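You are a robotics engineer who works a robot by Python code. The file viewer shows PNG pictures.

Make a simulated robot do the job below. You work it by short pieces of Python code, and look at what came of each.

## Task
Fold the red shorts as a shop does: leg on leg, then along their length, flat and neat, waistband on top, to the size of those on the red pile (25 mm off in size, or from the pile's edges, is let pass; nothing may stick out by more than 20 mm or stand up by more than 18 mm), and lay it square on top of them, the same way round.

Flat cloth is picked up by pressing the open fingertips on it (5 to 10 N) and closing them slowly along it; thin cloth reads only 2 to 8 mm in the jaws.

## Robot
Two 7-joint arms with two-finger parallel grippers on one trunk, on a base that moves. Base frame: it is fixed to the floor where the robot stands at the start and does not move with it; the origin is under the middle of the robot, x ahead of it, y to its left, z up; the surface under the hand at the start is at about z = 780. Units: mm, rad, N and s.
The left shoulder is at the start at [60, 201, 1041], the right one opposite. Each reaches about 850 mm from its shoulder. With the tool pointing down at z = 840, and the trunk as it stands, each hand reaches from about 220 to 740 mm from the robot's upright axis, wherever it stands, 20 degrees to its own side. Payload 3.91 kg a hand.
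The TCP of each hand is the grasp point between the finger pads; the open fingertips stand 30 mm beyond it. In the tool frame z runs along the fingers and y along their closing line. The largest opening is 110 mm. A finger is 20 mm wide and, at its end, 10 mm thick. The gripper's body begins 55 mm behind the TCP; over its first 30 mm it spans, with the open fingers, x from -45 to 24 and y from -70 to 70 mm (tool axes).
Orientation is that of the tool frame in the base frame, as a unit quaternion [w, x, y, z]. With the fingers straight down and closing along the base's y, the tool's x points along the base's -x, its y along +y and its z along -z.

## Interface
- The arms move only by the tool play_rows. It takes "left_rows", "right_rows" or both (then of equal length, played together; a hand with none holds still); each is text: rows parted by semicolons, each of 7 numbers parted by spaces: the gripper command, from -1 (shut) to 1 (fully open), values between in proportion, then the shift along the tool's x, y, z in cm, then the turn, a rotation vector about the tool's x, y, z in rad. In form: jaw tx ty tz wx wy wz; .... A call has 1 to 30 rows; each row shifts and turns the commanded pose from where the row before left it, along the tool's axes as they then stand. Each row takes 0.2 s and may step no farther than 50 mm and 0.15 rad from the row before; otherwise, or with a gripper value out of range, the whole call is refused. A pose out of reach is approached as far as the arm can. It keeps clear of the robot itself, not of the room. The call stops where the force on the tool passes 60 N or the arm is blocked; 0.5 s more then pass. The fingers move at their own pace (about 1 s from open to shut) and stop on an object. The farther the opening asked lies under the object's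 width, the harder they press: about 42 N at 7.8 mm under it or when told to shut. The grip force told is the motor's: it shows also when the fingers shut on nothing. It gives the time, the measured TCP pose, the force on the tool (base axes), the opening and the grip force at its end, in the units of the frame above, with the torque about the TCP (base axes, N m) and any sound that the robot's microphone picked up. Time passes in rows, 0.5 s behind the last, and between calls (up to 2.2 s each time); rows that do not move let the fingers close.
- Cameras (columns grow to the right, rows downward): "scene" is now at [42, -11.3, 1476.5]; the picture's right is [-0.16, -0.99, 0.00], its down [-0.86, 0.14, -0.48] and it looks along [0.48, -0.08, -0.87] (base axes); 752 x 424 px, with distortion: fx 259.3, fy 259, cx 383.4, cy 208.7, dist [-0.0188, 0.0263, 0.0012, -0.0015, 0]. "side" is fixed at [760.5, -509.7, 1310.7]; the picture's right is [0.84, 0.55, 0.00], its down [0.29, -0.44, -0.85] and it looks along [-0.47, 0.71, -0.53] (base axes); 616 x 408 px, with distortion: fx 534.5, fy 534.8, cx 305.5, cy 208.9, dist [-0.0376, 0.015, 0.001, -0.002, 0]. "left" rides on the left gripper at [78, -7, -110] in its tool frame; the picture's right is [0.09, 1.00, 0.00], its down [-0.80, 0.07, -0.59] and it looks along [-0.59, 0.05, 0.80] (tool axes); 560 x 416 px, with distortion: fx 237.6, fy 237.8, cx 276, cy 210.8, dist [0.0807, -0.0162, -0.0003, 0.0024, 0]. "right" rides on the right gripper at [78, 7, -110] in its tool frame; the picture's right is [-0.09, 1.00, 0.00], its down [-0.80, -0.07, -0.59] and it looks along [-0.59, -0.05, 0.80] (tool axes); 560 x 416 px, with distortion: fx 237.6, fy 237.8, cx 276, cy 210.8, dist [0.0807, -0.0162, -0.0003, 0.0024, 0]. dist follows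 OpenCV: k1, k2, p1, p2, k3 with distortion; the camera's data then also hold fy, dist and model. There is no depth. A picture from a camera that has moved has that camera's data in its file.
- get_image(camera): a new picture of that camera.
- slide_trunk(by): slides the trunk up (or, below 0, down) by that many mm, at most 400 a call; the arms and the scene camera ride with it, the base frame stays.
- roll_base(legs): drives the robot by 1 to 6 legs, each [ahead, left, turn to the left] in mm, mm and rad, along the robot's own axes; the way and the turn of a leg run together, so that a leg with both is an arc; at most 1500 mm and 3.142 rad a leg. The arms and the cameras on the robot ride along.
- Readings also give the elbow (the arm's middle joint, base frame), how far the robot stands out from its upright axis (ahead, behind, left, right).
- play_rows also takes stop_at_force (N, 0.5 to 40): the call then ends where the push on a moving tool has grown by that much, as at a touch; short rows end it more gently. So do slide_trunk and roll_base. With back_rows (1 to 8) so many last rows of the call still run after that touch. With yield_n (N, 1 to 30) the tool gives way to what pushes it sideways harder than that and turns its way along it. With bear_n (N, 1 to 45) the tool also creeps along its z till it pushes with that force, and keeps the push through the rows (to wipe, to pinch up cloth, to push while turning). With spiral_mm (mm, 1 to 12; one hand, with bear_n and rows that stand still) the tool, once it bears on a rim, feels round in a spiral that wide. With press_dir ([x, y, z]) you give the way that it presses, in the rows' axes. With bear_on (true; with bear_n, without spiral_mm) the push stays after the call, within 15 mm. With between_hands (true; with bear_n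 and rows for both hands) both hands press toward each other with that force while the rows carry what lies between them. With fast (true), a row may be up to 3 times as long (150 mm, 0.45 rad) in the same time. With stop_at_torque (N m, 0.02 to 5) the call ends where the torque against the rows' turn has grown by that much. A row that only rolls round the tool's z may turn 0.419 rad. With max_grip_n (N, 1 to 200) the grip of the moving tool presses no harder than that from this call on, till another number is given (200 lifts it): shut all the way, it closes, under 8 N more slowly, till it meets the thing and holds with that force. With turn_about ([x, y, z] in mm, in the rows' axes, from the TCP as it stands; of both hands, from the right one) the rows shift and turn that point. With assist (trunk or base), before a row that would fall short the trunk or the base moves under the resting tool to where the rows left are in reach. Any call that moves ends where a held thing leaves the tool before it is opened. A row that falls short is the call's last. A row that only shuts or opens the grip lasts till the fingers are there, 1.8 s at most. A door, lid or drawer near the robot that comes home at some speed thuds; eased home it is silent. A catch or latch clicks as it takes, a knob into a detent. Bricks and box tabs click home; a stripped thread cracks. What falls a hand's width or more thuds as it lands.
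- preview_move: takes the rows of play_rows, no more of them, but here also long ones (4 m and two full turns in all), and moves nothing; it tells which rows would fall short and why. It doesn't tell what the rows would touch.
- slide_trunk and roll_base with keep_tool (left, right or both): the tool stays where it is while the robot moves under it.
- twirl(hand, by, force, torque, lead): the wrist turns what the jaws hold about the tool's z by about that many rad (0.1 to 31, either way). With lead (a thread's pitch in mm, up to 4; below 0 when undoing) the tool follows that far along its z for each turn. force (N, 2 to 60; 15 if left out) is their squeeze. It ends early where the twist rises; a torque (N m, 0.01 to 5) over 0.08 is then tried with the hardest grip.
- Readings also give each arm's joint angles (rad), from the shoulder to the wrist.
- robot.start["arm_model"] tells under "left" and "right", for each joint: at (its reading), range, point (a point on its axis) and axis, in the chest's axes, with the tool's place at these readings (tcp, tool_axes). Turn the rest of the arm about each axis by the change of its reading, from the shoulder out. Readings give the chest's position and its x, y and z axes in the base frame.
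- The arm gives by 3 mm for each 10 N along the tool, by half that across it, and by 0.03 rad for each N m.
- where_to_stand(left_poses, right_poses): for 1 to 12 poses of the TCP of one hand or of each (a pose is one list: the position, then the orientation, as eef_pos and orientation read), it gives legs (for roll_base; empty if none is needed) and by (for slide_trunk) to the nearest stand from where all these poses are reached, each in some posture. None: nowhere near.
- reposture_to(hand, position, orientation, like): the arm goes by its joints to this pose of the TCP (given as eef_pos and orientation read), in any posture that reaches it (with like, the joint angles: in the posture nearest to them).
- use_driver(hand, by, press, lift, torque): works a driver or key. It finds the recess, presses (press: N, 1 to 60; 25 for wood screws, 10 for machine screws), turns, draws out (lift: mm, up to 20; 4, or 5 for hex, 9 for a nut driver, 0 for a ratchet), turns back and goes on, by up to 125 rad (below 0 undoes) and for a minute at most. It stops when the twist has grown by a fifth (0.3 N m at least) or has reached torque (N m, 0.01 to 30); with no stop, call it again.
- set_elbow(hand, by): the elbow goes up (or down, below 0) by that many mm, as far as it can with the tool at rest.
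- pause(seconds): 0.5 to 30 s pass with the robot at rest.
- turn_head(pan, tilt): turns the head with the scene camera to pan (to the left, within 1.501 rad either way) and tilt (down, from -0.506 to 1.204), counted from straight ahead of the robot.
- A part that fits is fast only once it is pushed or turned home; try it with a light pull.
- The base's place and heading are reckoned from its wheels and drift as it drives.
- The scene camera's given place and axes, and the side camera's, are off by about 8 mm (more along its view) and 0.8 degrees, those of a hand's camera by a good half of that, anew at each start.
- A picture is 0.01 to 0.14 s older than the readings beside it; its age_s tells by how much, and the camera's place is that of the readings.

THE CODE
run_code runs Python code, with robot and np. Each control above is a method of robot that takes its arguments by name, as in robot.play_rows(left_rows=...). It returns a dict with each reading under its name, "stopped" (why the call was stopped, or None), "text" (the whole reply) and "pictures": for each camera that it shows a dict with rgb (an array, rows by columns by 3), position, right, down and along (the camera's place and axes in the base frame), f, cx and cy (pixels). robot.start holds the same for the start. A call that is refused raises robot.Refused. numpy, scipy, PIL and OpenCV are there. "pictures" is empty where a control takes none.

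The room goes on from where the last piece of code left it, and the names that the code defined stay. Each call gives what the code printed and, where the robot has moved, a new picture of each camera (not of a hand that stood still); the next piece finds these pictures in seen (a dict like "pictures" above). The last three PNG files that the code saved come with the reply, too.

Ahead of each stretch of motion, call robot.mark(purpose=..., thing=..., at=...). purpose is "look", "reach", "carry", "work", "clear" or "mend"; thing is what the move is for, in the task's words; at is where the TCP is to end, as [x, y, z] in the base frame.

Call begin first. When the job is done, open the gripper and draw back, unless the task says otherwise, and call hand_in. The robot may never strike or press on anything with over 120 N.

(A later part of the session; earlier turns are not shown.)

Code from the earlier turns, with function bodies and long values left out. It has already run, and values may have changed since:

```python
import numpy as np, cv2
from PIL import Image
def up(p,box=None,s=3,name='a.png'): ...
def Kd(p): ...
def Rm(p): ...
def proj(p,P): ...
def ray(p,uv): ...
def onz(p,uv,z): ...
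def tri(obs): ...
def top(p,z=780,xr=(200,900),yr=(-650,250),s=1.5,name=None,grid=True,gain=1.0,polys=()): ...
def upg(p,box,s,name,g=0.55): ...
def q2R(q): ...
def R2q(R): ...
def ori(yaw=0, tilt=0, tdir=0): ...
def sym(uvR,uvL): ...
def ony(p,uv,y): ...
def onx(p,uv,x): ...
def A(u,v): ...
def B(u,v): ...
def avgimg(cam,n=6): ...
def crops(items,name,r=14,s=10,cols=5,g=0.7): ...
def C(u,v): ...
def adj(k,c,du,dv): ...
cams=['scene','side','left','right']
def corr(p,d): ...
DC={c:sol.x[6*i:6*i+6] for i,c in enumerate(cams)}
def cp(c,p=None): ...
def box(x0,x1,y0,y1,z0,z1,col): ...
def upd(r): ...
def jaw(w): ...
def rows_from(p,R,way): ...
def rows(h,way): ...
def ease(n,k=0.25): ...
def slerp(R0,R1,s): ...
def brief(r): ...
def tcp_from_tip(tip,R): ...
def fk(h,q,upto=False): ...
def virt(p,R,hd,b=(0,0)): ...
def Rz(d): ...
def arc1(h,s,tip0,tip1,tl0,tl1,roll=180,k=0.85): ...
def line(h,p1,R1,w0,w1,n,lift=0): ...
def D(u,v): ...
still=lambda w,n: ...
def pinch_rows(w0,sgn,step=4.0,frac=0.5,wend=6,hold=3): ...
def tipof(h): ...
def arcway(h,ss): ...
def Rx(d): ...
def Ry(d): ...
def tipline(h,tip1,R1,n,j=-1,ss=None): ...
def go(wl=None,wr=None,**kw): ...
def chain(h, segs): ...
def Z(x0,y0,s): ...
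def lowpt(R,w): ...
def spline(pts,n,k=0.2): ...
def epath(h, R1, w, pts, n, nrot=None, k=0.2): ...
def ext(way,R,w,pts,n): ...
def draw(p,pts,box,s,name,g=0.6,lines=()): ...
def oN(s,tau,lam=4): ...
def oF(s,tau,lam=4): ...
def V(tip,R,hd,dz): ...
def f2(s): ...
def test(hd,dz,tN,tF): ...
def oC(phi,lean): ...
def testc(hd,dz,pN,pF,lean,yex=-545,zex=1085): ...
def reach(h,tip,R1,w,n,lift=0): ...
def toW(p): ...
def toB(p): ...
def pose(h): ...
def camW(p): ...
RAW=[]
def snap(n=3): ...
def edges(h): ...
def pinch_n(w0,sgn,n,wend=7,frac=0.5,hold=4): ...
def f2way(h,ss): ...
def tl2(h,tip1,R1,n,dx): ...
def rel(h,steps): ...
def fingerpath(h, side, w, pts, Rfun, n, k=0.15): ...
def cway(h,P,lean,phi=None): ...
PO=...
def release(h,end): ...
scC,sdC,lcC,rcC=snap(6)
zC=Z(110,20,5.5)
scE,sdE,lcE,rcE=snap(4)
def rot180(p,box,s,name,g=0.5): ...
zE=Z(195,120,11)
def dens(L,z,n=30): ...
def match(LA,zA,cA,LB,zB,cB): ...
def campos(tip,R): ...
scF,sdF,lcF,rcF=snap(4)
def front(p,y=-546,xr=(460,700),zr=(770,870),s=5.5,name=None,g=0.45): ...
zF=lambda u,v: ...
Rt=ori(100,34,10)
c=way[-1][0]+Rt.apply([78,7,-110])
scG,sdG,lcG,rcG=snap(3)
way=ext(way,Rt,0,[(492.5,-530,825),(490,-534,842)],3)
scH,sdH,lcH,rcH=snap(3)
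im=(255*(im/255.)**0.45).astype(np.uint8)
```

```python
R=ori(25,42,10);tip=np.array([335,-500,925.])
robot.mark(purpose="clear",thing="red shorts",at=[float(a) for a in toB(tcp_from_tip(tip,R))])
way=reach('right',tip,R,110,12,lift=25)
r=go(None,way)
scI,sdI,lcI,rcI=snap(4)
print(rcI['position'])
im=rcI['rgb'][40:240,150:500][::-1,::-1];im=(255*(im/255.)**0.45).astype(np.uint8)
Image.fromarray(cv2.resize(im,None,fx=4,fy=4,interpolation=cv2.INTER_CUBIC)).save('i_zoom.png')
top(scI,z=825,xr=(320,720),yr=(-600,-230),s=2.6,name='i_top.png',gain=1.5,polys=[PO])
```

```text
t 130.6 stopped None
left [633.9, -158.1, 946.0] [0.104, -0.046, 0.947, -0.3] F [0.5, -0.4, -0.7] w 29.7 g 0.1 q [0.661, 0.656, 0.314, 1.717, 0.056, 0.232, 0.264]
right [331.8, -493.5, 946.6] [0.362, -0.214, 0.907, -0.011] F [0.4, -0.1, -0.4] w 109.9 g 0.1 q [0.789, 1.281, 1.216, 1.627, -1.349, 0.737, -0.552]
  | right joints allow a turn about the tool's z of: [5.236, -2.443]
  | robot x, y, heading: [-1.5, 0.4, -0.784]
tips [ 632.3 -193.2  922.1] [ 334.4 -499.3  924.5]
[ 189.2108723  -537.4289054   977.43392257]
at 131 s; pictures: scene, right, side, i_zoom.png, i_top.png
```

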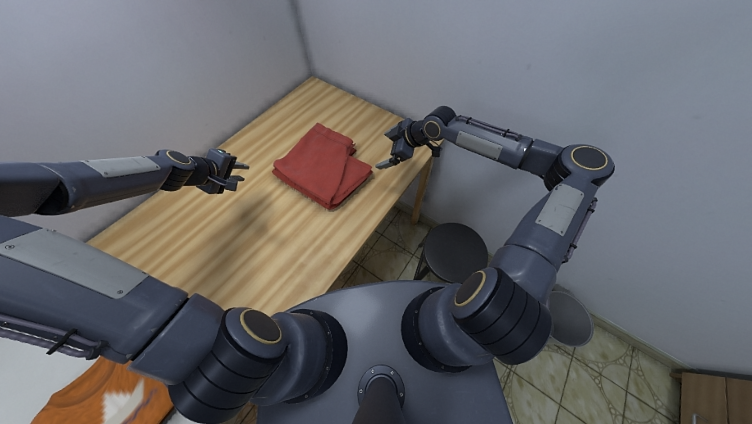

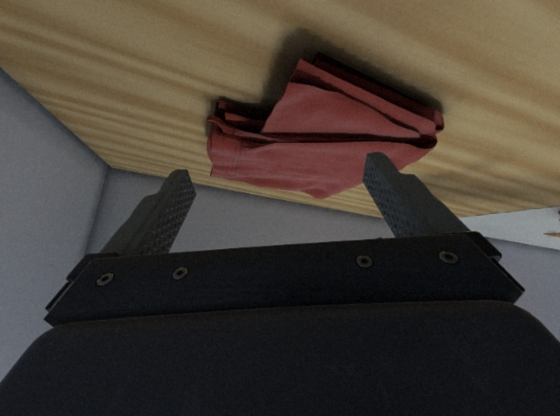

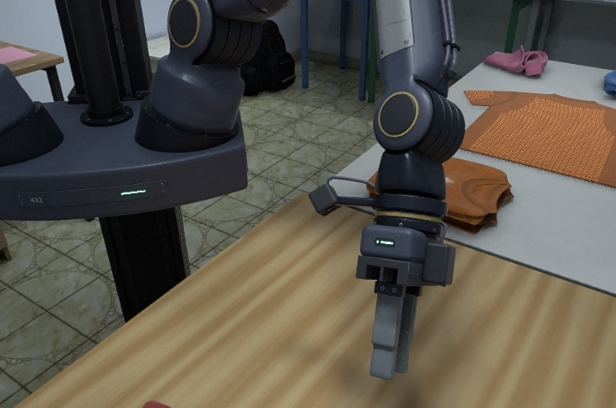

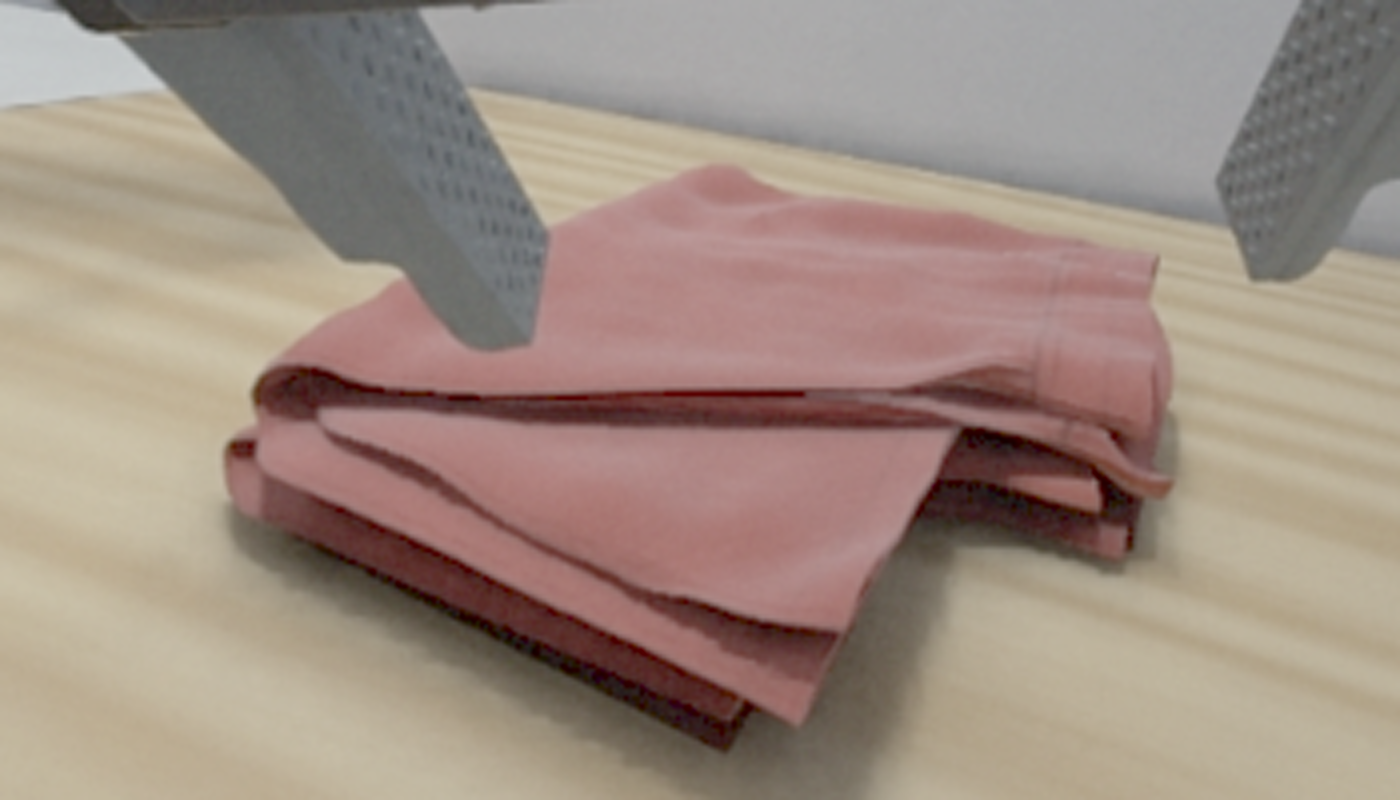

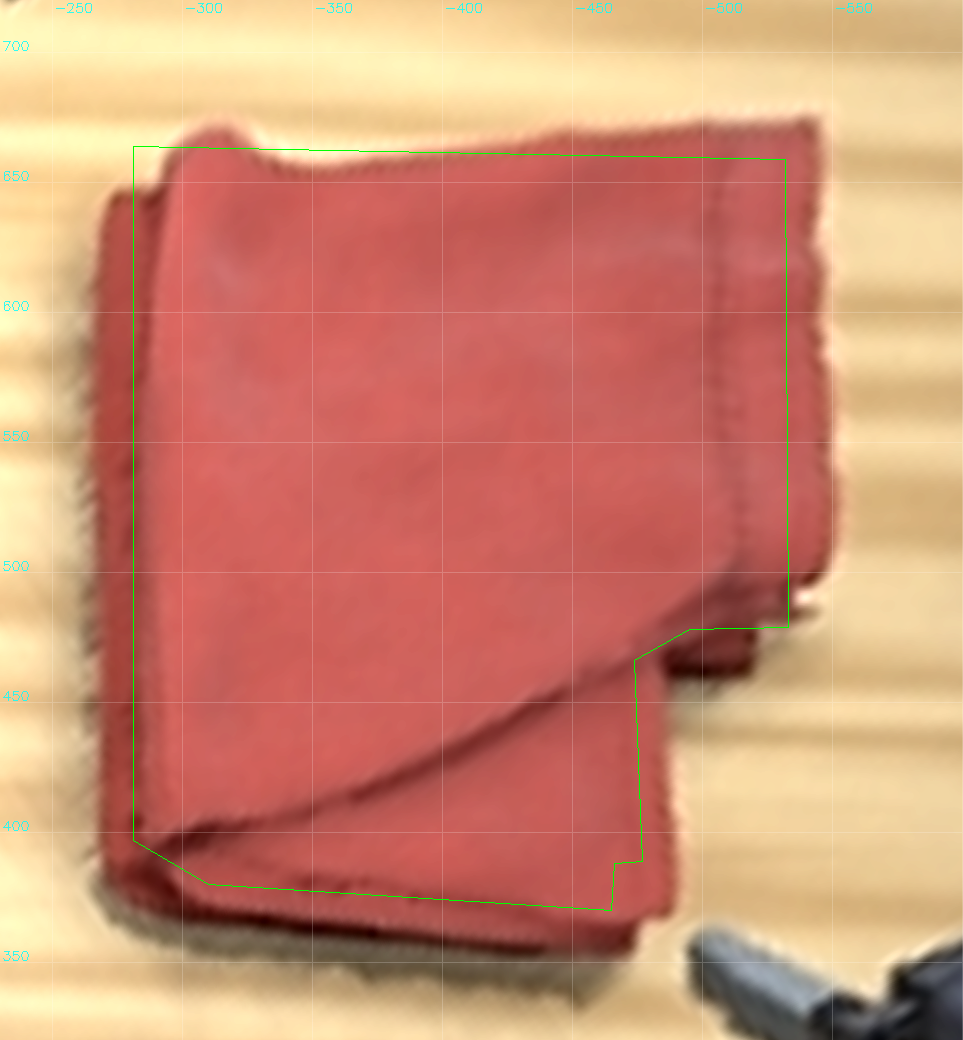

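```python
zH=lambda u,v:[449-((u+.5)/4-.5),259-((v+.5)/4-.5)]
zI=lambda u,v:[499-((u+.5)/4-.5),239-((v+.5)/4-.5)]
edgeH=[(620,483),(660,477),(700,472),(745,473),(790,493),(830,520),(900,535),(980,555),(1040,578),(1070,592),(1110,594),(1140,612),(1180,635),(1240,655)]
edgeI=[(1146,440),(1153,400),(1155,365),(1153,330),(1150,300),(1153,275),(1158,255)]
print('H vs I');match(edgeH,zH,rcH,edgeI,zI,rcI)
print('seam corner',tri([(rcH,zH(620,483)),(rcI,zI(1146,438))]))
print('spike',tri([(rcH,zH(580,572)),(rcI,zI(1170,490))]))
# silhouettes: height of the sight line where it passes over given x or y
def atx(c,uv,x):
    v=ray(c,uv)[0];p=np.array(c['position']);return (p+v*(x-p[0])/v[0]).round(1)
for uv in [(690,172),(720,165),(750,178),(800,197),(870,205),(950,213),(1000,228),(1060,242),(1150,255)]:
    print(uv,atx(rcI,zI(*uv),650),atx(rcI,zI(*uv),665))
# near side edge of the top layer against the scene picture
sideI=[(262,378),(285,367),(320,367),(350,380),(400,392),(480,395),(600,392),(750,390),(880,386)]
topimg=[(160,838),(190,822),(240,812),(300,806),(360,788),(430,752),(520,704),(600,668),(660,625),(720,565)]
sideS=[proj(scI,np.array([720-v/2.6,-230-u/2.6,825.]))[0] for u,v in topimg]
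match(sideI,zI,rcI,sideS,lambda u,v:[u,v],scI)
upg(lcI,(80,0,330,180),5,'i_left.png',g=0.5)
```

```text
H vs I
(620, 483) [ 498.7 -549.3  823.4] 0.1
(660, 477) [ 502.5 -549.5  830.1] 0.05
(700, 472) [ 506.9 -549.3  835.5] 0.11
(745, 473) [ 513.3 -548.8  839.3] 0.17
(790, 493) [ 523.7 -548.6  837.9] 0.04
(830, 520) [ 535.3 -548.7  834.4] 0.09
(900, 535) [ 550.2 -547.6  836.2] 0.17
(980, 555) [ 569.6 -546.   837.1] 0.08
(1040, 578) [ 587.4 -545.1  835.6] 0.07
(1070, 592) [ 597.2 -544.9  834.5] 0.05
(1110, 594) [ 603.5 -544.7  839.1] 0.11
(1140, 612) [ 614.9 -544.8  836.9] 0.11
(1180, 635) [ 629.9 -545.   834.9] 0.02
(1240, 655) [ 645.5 -545.8  837.4] 0.05
seam corner (array([ 499.41918053, -548.81810023,  821.26313037]), [array([ 0.6, -0.8]), array([0.3, 0.4])])
spike (array([ 502.06278009, -558.65266479,  804.51451789]), [array([ 1.1, -1.5]), array([0.6, 0.8])])
(690, 172) [ 650.  -294.1  830.7] [ 665.  -286.2  825.9]
(720, 165) [ 650.  -311.7  838. ] [ 665.  -304.4  833.5]
(750, 178) [ 650.  -330.1  834.2] [ 665.  -323.4  829.5]
(800, 197) [ 650.  -360.   829.3] [ 665.  -354.3  824.5]
(870, 205) [ 650.  -399.5  832.8] [ 665.  -395.   828.1]
(950, 213) [ 650.  -442.5  837.2] [ 665.  -439.4  832.7]
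(1000, 228) [ 650.  -469.   834.8] [ 665.  -466.8  830.2]
(1060, 242) [ 650.  -499.5  834. ] [ 665.  -498.2  829.4]
(1150, 255) [ 650.  -542.4  836.9] [ 665.  -542.5  832.3]
(262, 378) [ 399.7 -293.1  821.6] 0.09
(285, 367) [ 401.5 -299.4  825.8] 0.05
(320, 367) [ 404.  -309.3  827.1] 0.05
(350, 380) [ 407.4 -316.6  823.1] 0.07
(400, 392) [ 410.2 -332.   821.8] 0.04
(480, 395) [ 413.2 -357.3  825.7] 0.06
(600, 392) [ 426.1 -389.   828.6] 0.22
(750, 390) [ 446.8 -428.5  829.7] 0.04
(880, 386) [ 464.9 -465.5  832.5] 0.1
at 131 s; pictures: i_left.png
```

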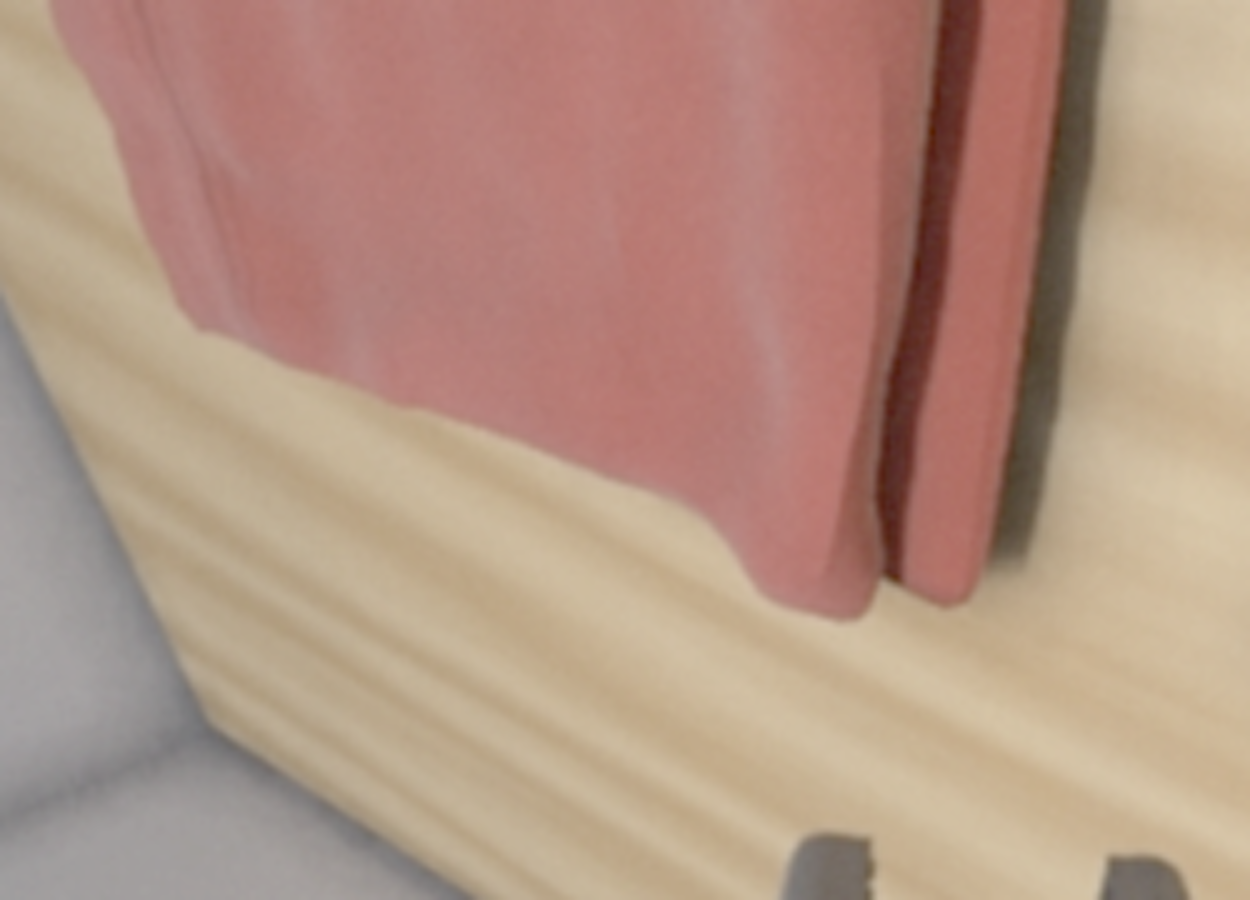

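```python
def old(i):
    Q=RAW[i];return [corr(Q[c],DC[c]) if c=='side' else camW(corr(Q[c],DC[c])) for c in cams]
zG=zH
print('upper lens',tri([(rcF,zF(250,597)),(rcG,zG(443,402)),(rcH,zH(505,447)),(rcI,zI(1100,505))]))
print('upper lens FGH',tri([(rcF,zF(250,597)),(rcG,zG(443,402)),(rcH,zH(505,447))]))
print('low corner',tri([(rcF,zF(205,762)),(rcG,zG(390,480)),(rcH,zH(466,519)),(rcI,zI(1122,557))]))
print('low corner2',tri([(rcF,zF(300,795)),(rcG,zG(447,533)),(rcH,zH(514,562))]))
print('low far',tri([(rcF,zF(1130,690)),(rcG,zG(1168,762)),(rcH,zH(1148,764))]))
ims=[]
for i in (4,5,7,11,12):
    o=old(i);ims.append(np.hstack([(255*(o[k]['rgb']/255.)**0.6).astype(np.uint8) for k in (2,3)])[:260])
Image.fromarray(np.vstack(ims)).save('olds.png')
o=old(8);top(o[0],z=805,xr=(320,720),yr=(-600,-230),s=2.6,name='pile_top.png',gain=1.5,polys=[PO])
```

```text
upper lens (array([ 486.18135096, -538.1855076 ,  800.71940117]), [array([-0.2,  0.3]), array([1. , 0.4]), array([-0.6, -0.7]), array([ 0.1, -0. ])])
upper lens FGH (array([ 486.7663112 , -537.25823687,  799.34414648]), [array([ 0.2, -0.1]), array([0.7, 0.5]), array([-0.8, -0.5])])
low corner (array([ 485.79925958, -546.88479296,  785.72840953]), [array([-1. ,  1.2]), array([ 0.7, -1. ]), array([ 1. , -0.7]), array([0.6, 0.2])])
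low corner2 (array([ 499.97706862, -548.79717555,  779.00916642]), [array([-0.2, -0.1]), array([-0.4,  0.2]), array([ 0.5, -0. ])])
low far (array([ 687.53939529, -550.18824969,  779.87850232]), [array([-0.5, -0.2]), array([0.3, 0.2]), array([0.2, 0.4])])
at 131 s; pictures: olds.png, pile_top.png
```

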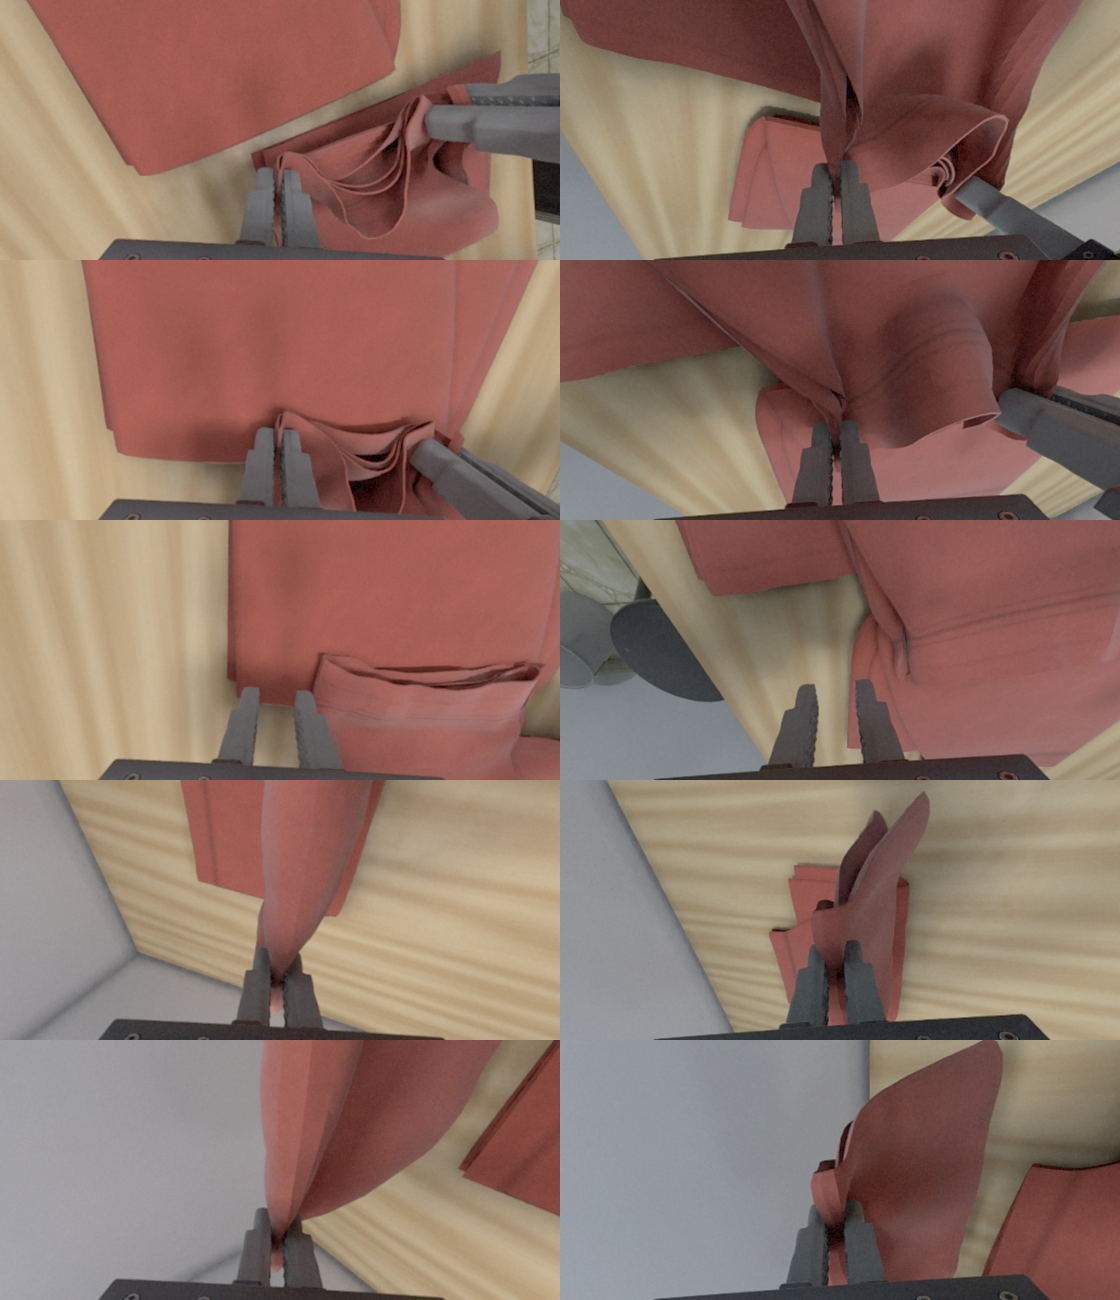

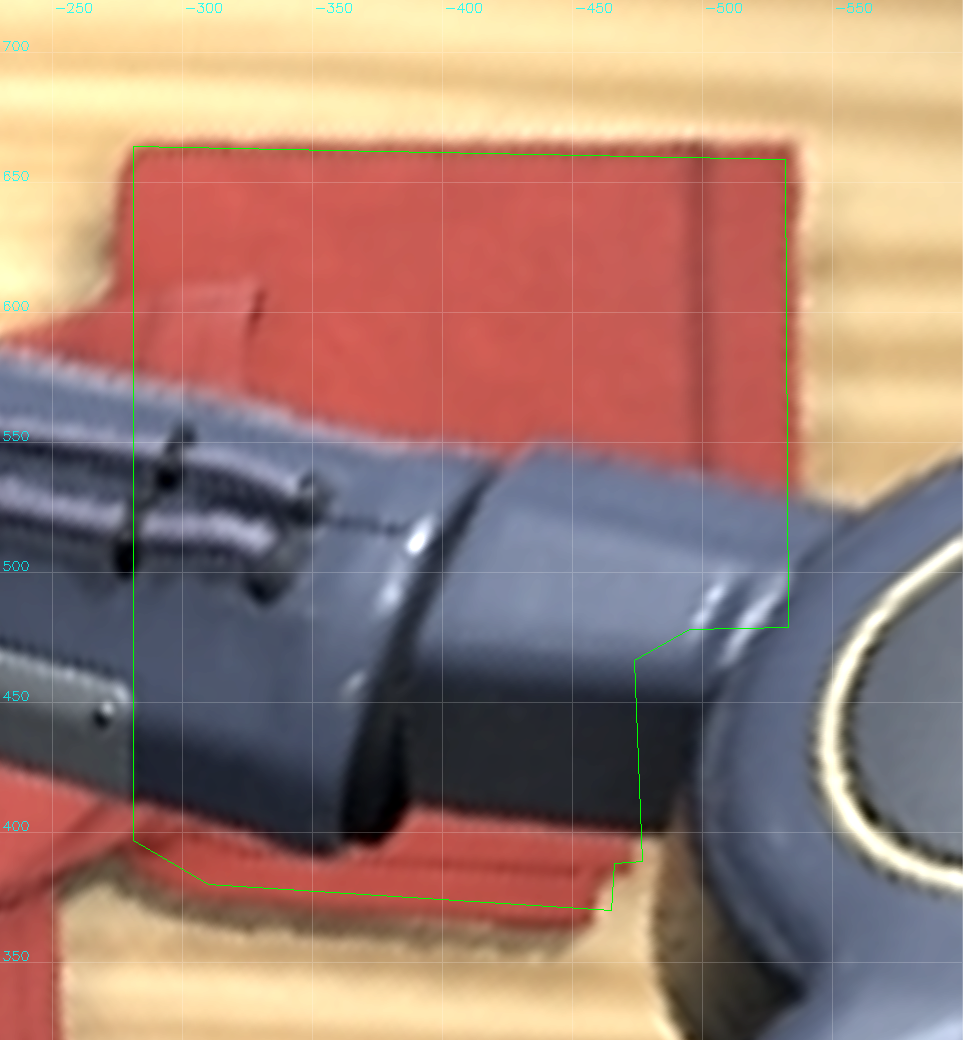

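```python
RL=pose('left')[1];RR=pose('right')[1]
tl=np.array([590,-130,985.]);tr=np.array([290,-470,985.])
robot.mark(purpose="clear",thing="red shorts",at=[float(a) for a in toB(tcp_from_tip(tl,RL))])
r=go(reach('left',tl,RL,110,7),reach('right',tr,RR,110,7))
scJ,sdJ,lcJ,rcJ=snap(3)
top(scJ,z=820,xr=(320,720),yr=(-600,-230),s=2.4,name='j_top.png',gain=1.5,polys=[PO])
```

```text
t 133.2 stopped None
left [591.3, -95.8, 1009.1] [0.104, -0.044, 0.948, -0.298] F [0.5, -0.2, -0.5] w 109.6 g 0.0 q [0.883, 0.377, 0.471, 1.929, 0.14, 0.323, 0.166]
right [286.6, -465.1, 1006.8] [0.361, -0.215, 0.907, -0.011] F [0.3, -0.1, -0.4] w 109.9 g 0.1 q [0.899, 1.121, 1.332, 1.827, -1.283, 0.777, -0.457]
  | left joints allow a turn about the tool's z of: [4.363, -3.491]
  | right joints allow a turn about the tool's z of: [5.236, -2.618]
  | robot x, y, heading: [-1.5, 0.4, -0.784]
tips [ 591.5 -129.6  985.1] [ 290.  -469.6  984.6]
at 133 s; pictures: scene, right, left, side, j_top.png
```

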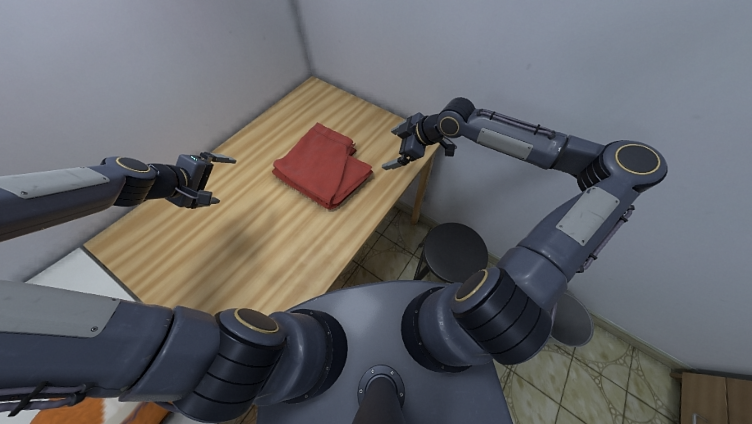

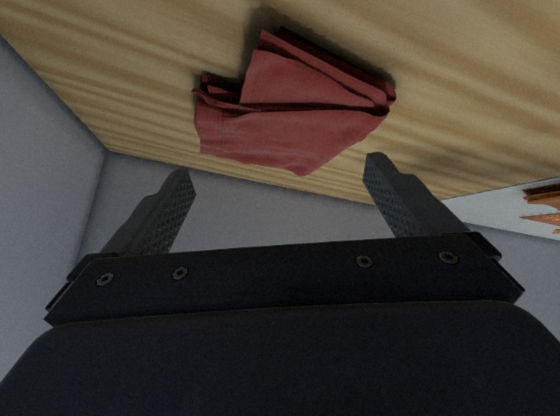

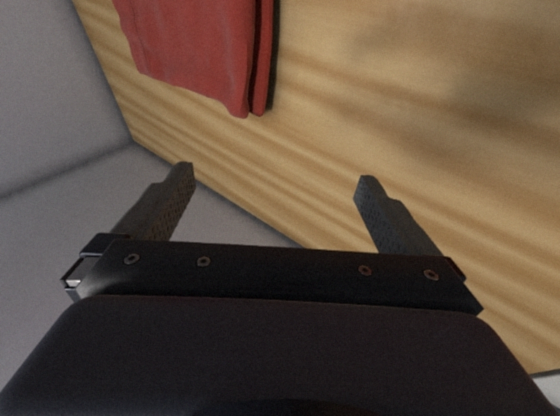

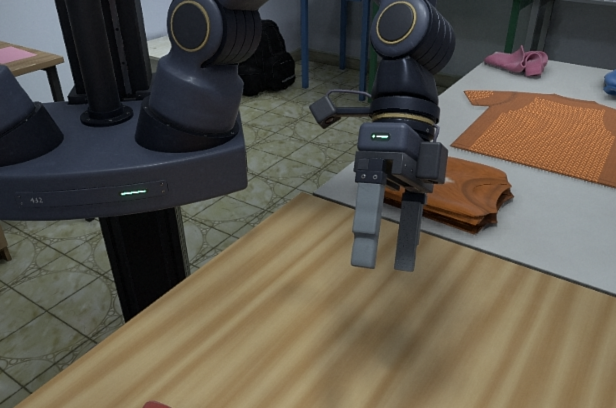

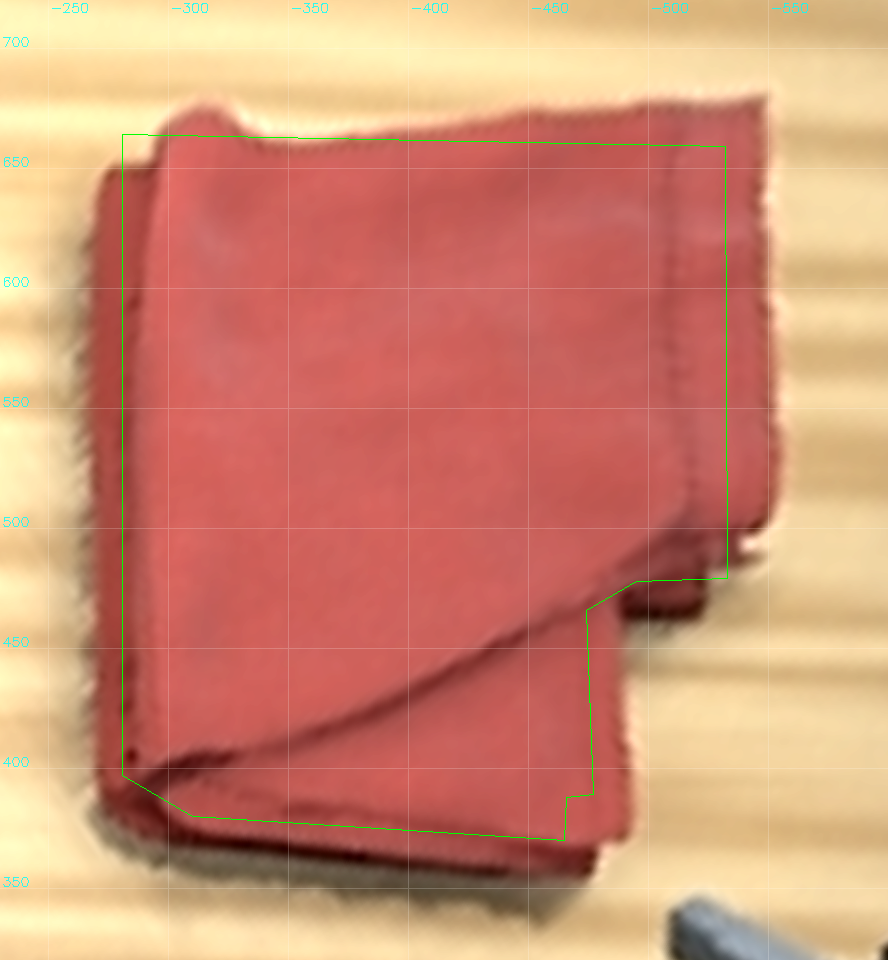

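```python
zR=Z(220,50,6)
print('my lower hem',tri([(rcE,zR(72,182)),(rcI,zI(798,725)),(rcC,zC(140,72))]))
print('pile upper hem',tri([(rcE,zR(192,145)),(rcI,zI(725,722))]))
print('pile lower hem',tri([(rcE,zR(207,107)),(rcI,zI(725,750))]))
upg(lcJ,(100,20,300,140),6.5,'j_left.png',g=0.6)
upg(rcJ,(180,15,410,190),5.5,'j_right.png',g=0.5)
o=old(11);upg(o[2],(170,0,400,160),5.5,'o11_left.png',g=0.6)
```

```text
my lower hem (array([ 358.70109185, -483.96252749,  810.40952541]), [array([-1.2,  0. ]), array([0.7, 1. ]), array([ 0.6, -0.1])])
pile upper hem (array([ 369.57195577, -463.85375953,  793.36433556]), [array([-0. , -0.2]), array([-0.1,  0.2])])
pile lower hem (array([ 375.9622671 , -461.85382471,  778.97896857]), [array([0. , 0.3]), array([ 0.2, -0.4])])
at 133 s; pictures: j_left.png, j_right.png, o11_left.png
```

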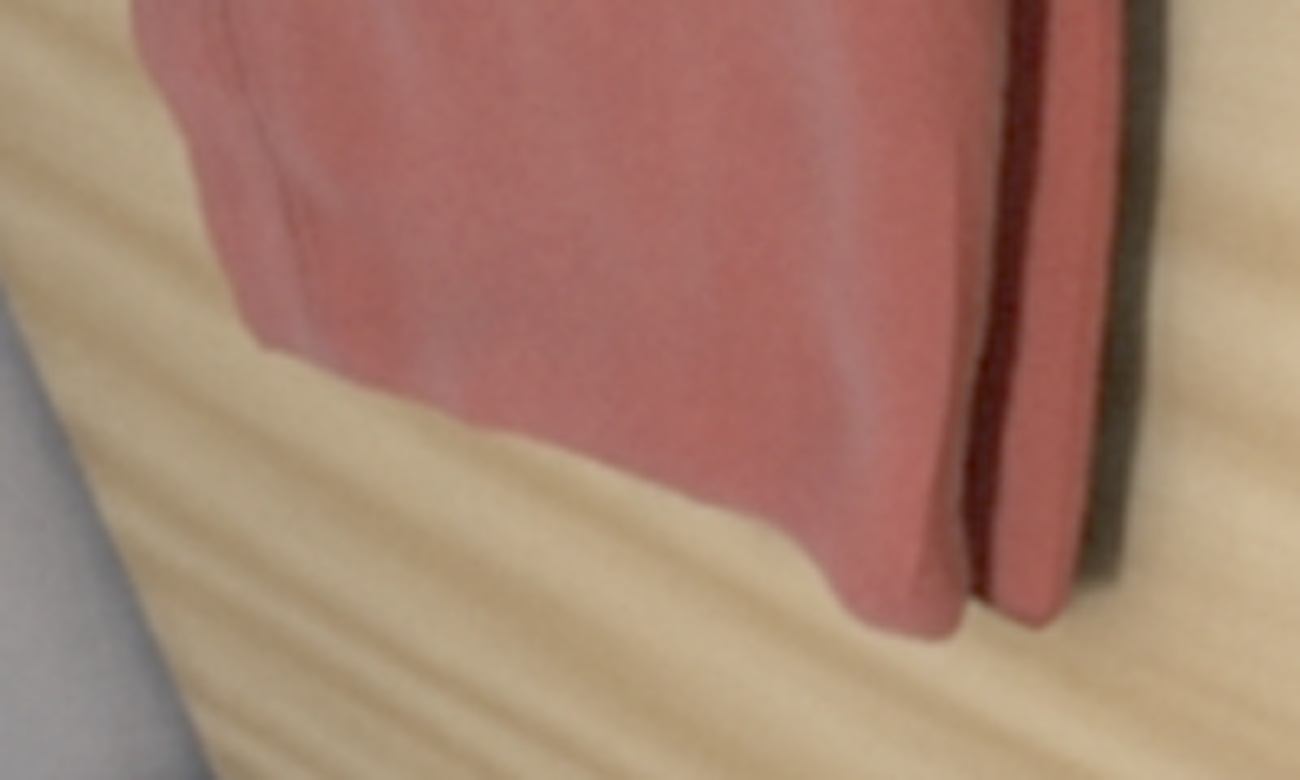

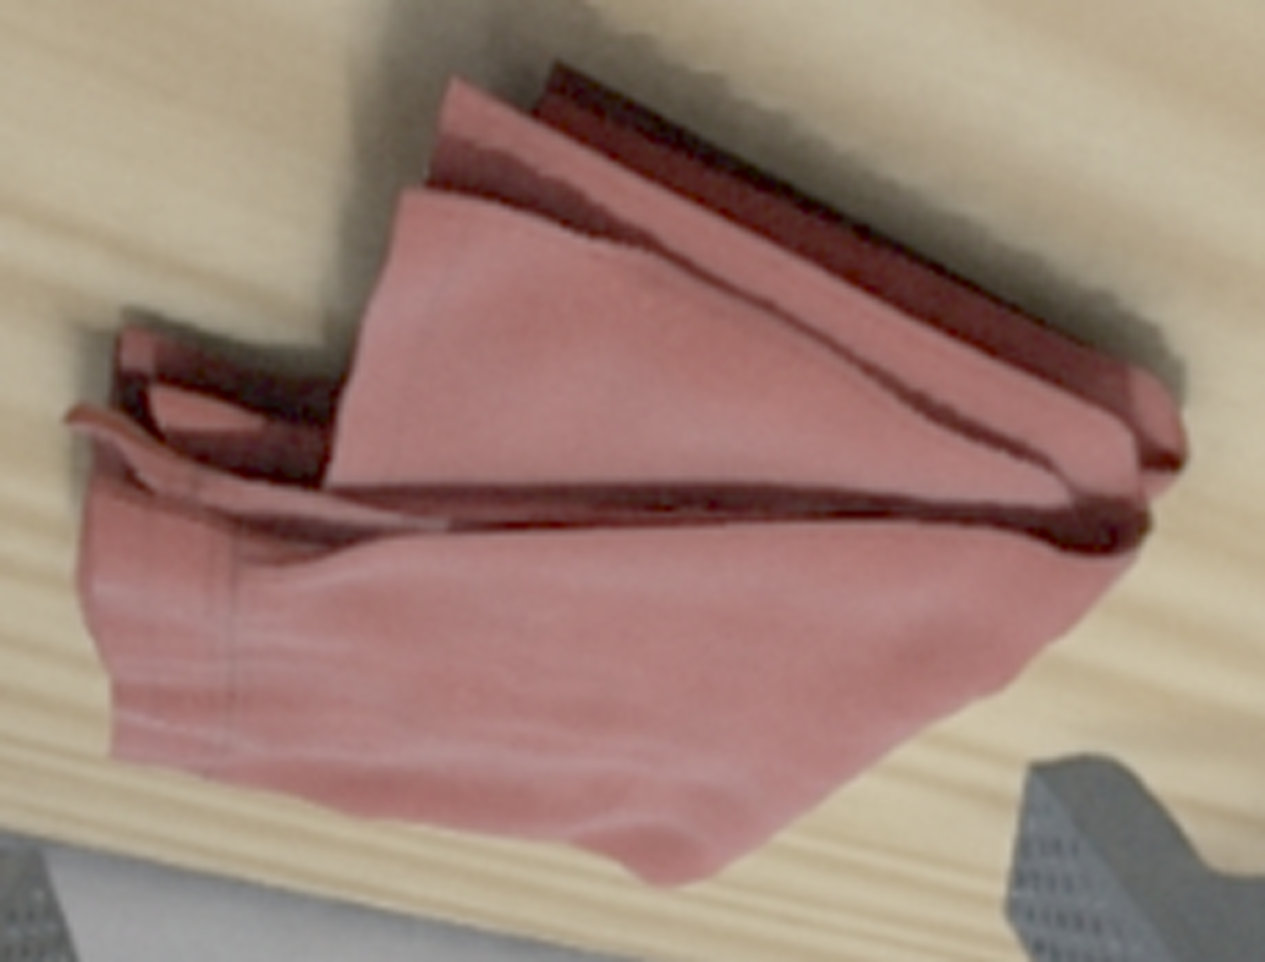

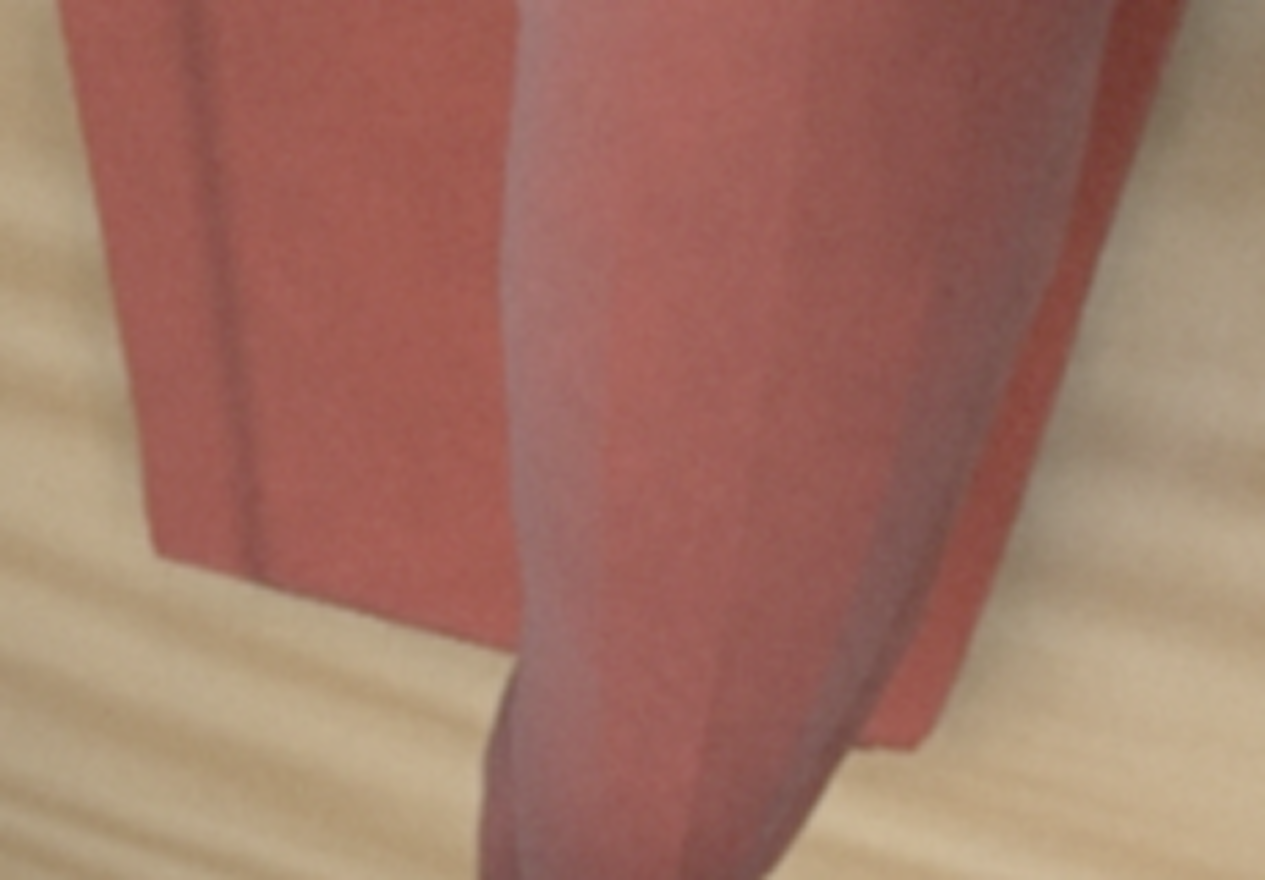

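```python
o=old(11);z11=Z(170,0,5.5);zJl=Z(100,20,6.5);zJr=Z(180,15,5.5)
o8=old(8)
def fromtop(c,u,v,z,s=2.6): return proj(c,np.array([720-v/s,-230-u/s,float(z)]))[0]
print('pile waist far',tri([(o[2],z11(155,555)),(o8[0],fromtop(o8[0],799,143,805))]))
print('pile nose far',tri([(o[2],z11(915,750)),(lcJ,zJl(1045,630)),(o8[0],fromtop(o8[0],133,146,805))]))
for z in (795,800,805): print(z,onz(o[2],z11(155,555),z).round(),onz(o[2],z11(515,655),z).round(),onz(o[2],z11(915,750),z).round())
print('my waist far',tri([(lcJ,zJl(262,350)),(rcJ,zJr(110,757)),(scJ,fromtop(scJ,768,95,820,2.4)),(rcH,[123,84])]))
print('my crotch',tri([(lcJ,zJl(925,640)),(rcJ,zJr(675,886)),(scJ,fromtop(scJ,207,101,820,2.4))]))
```

```text
pile waist far (array([ 672.046367  , -543.89126886,  798.53023278]), [array([ 1. , -0.3]), array([ 0.1, -0.5])])
pile nose far (array([ 666.64997992, -283.81710668,  803.74691245]), [array([0.5, 0.5]), array([ 1. , -0.9]), array([ 0.1, -0.6])])
795 [[ 675. -549.  795.]] [[ 674. -417.  795.]] [[ 671. -285.  795.]]
800 [[ 672. -545.  800.]] [[ 672. -415.  800.]] [[ 668. -285.  800.]]
805 [[ 670. -541.  805.]] [[ 669. -413.  805.]] [[ 665. -285.  805.]]
my waist far (array([ 675.08898452, -546.34605729,  829.64850306]), [array([ 0.3, -0.3]), array([0.2, 0.2]), array([-0.1, -0.8]), array([3.1, 0.7])])
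my crotch (array([ 666.60083545, -305.33695074,  831.3534443 ]), [array([-3., -1.]), array([-0.9, -0.5]), array([-1.2,  1.4])])
at 133 s; pictures: none, as the robot has not moved
```

Request:
hand_in()

```text
Handed in.
```

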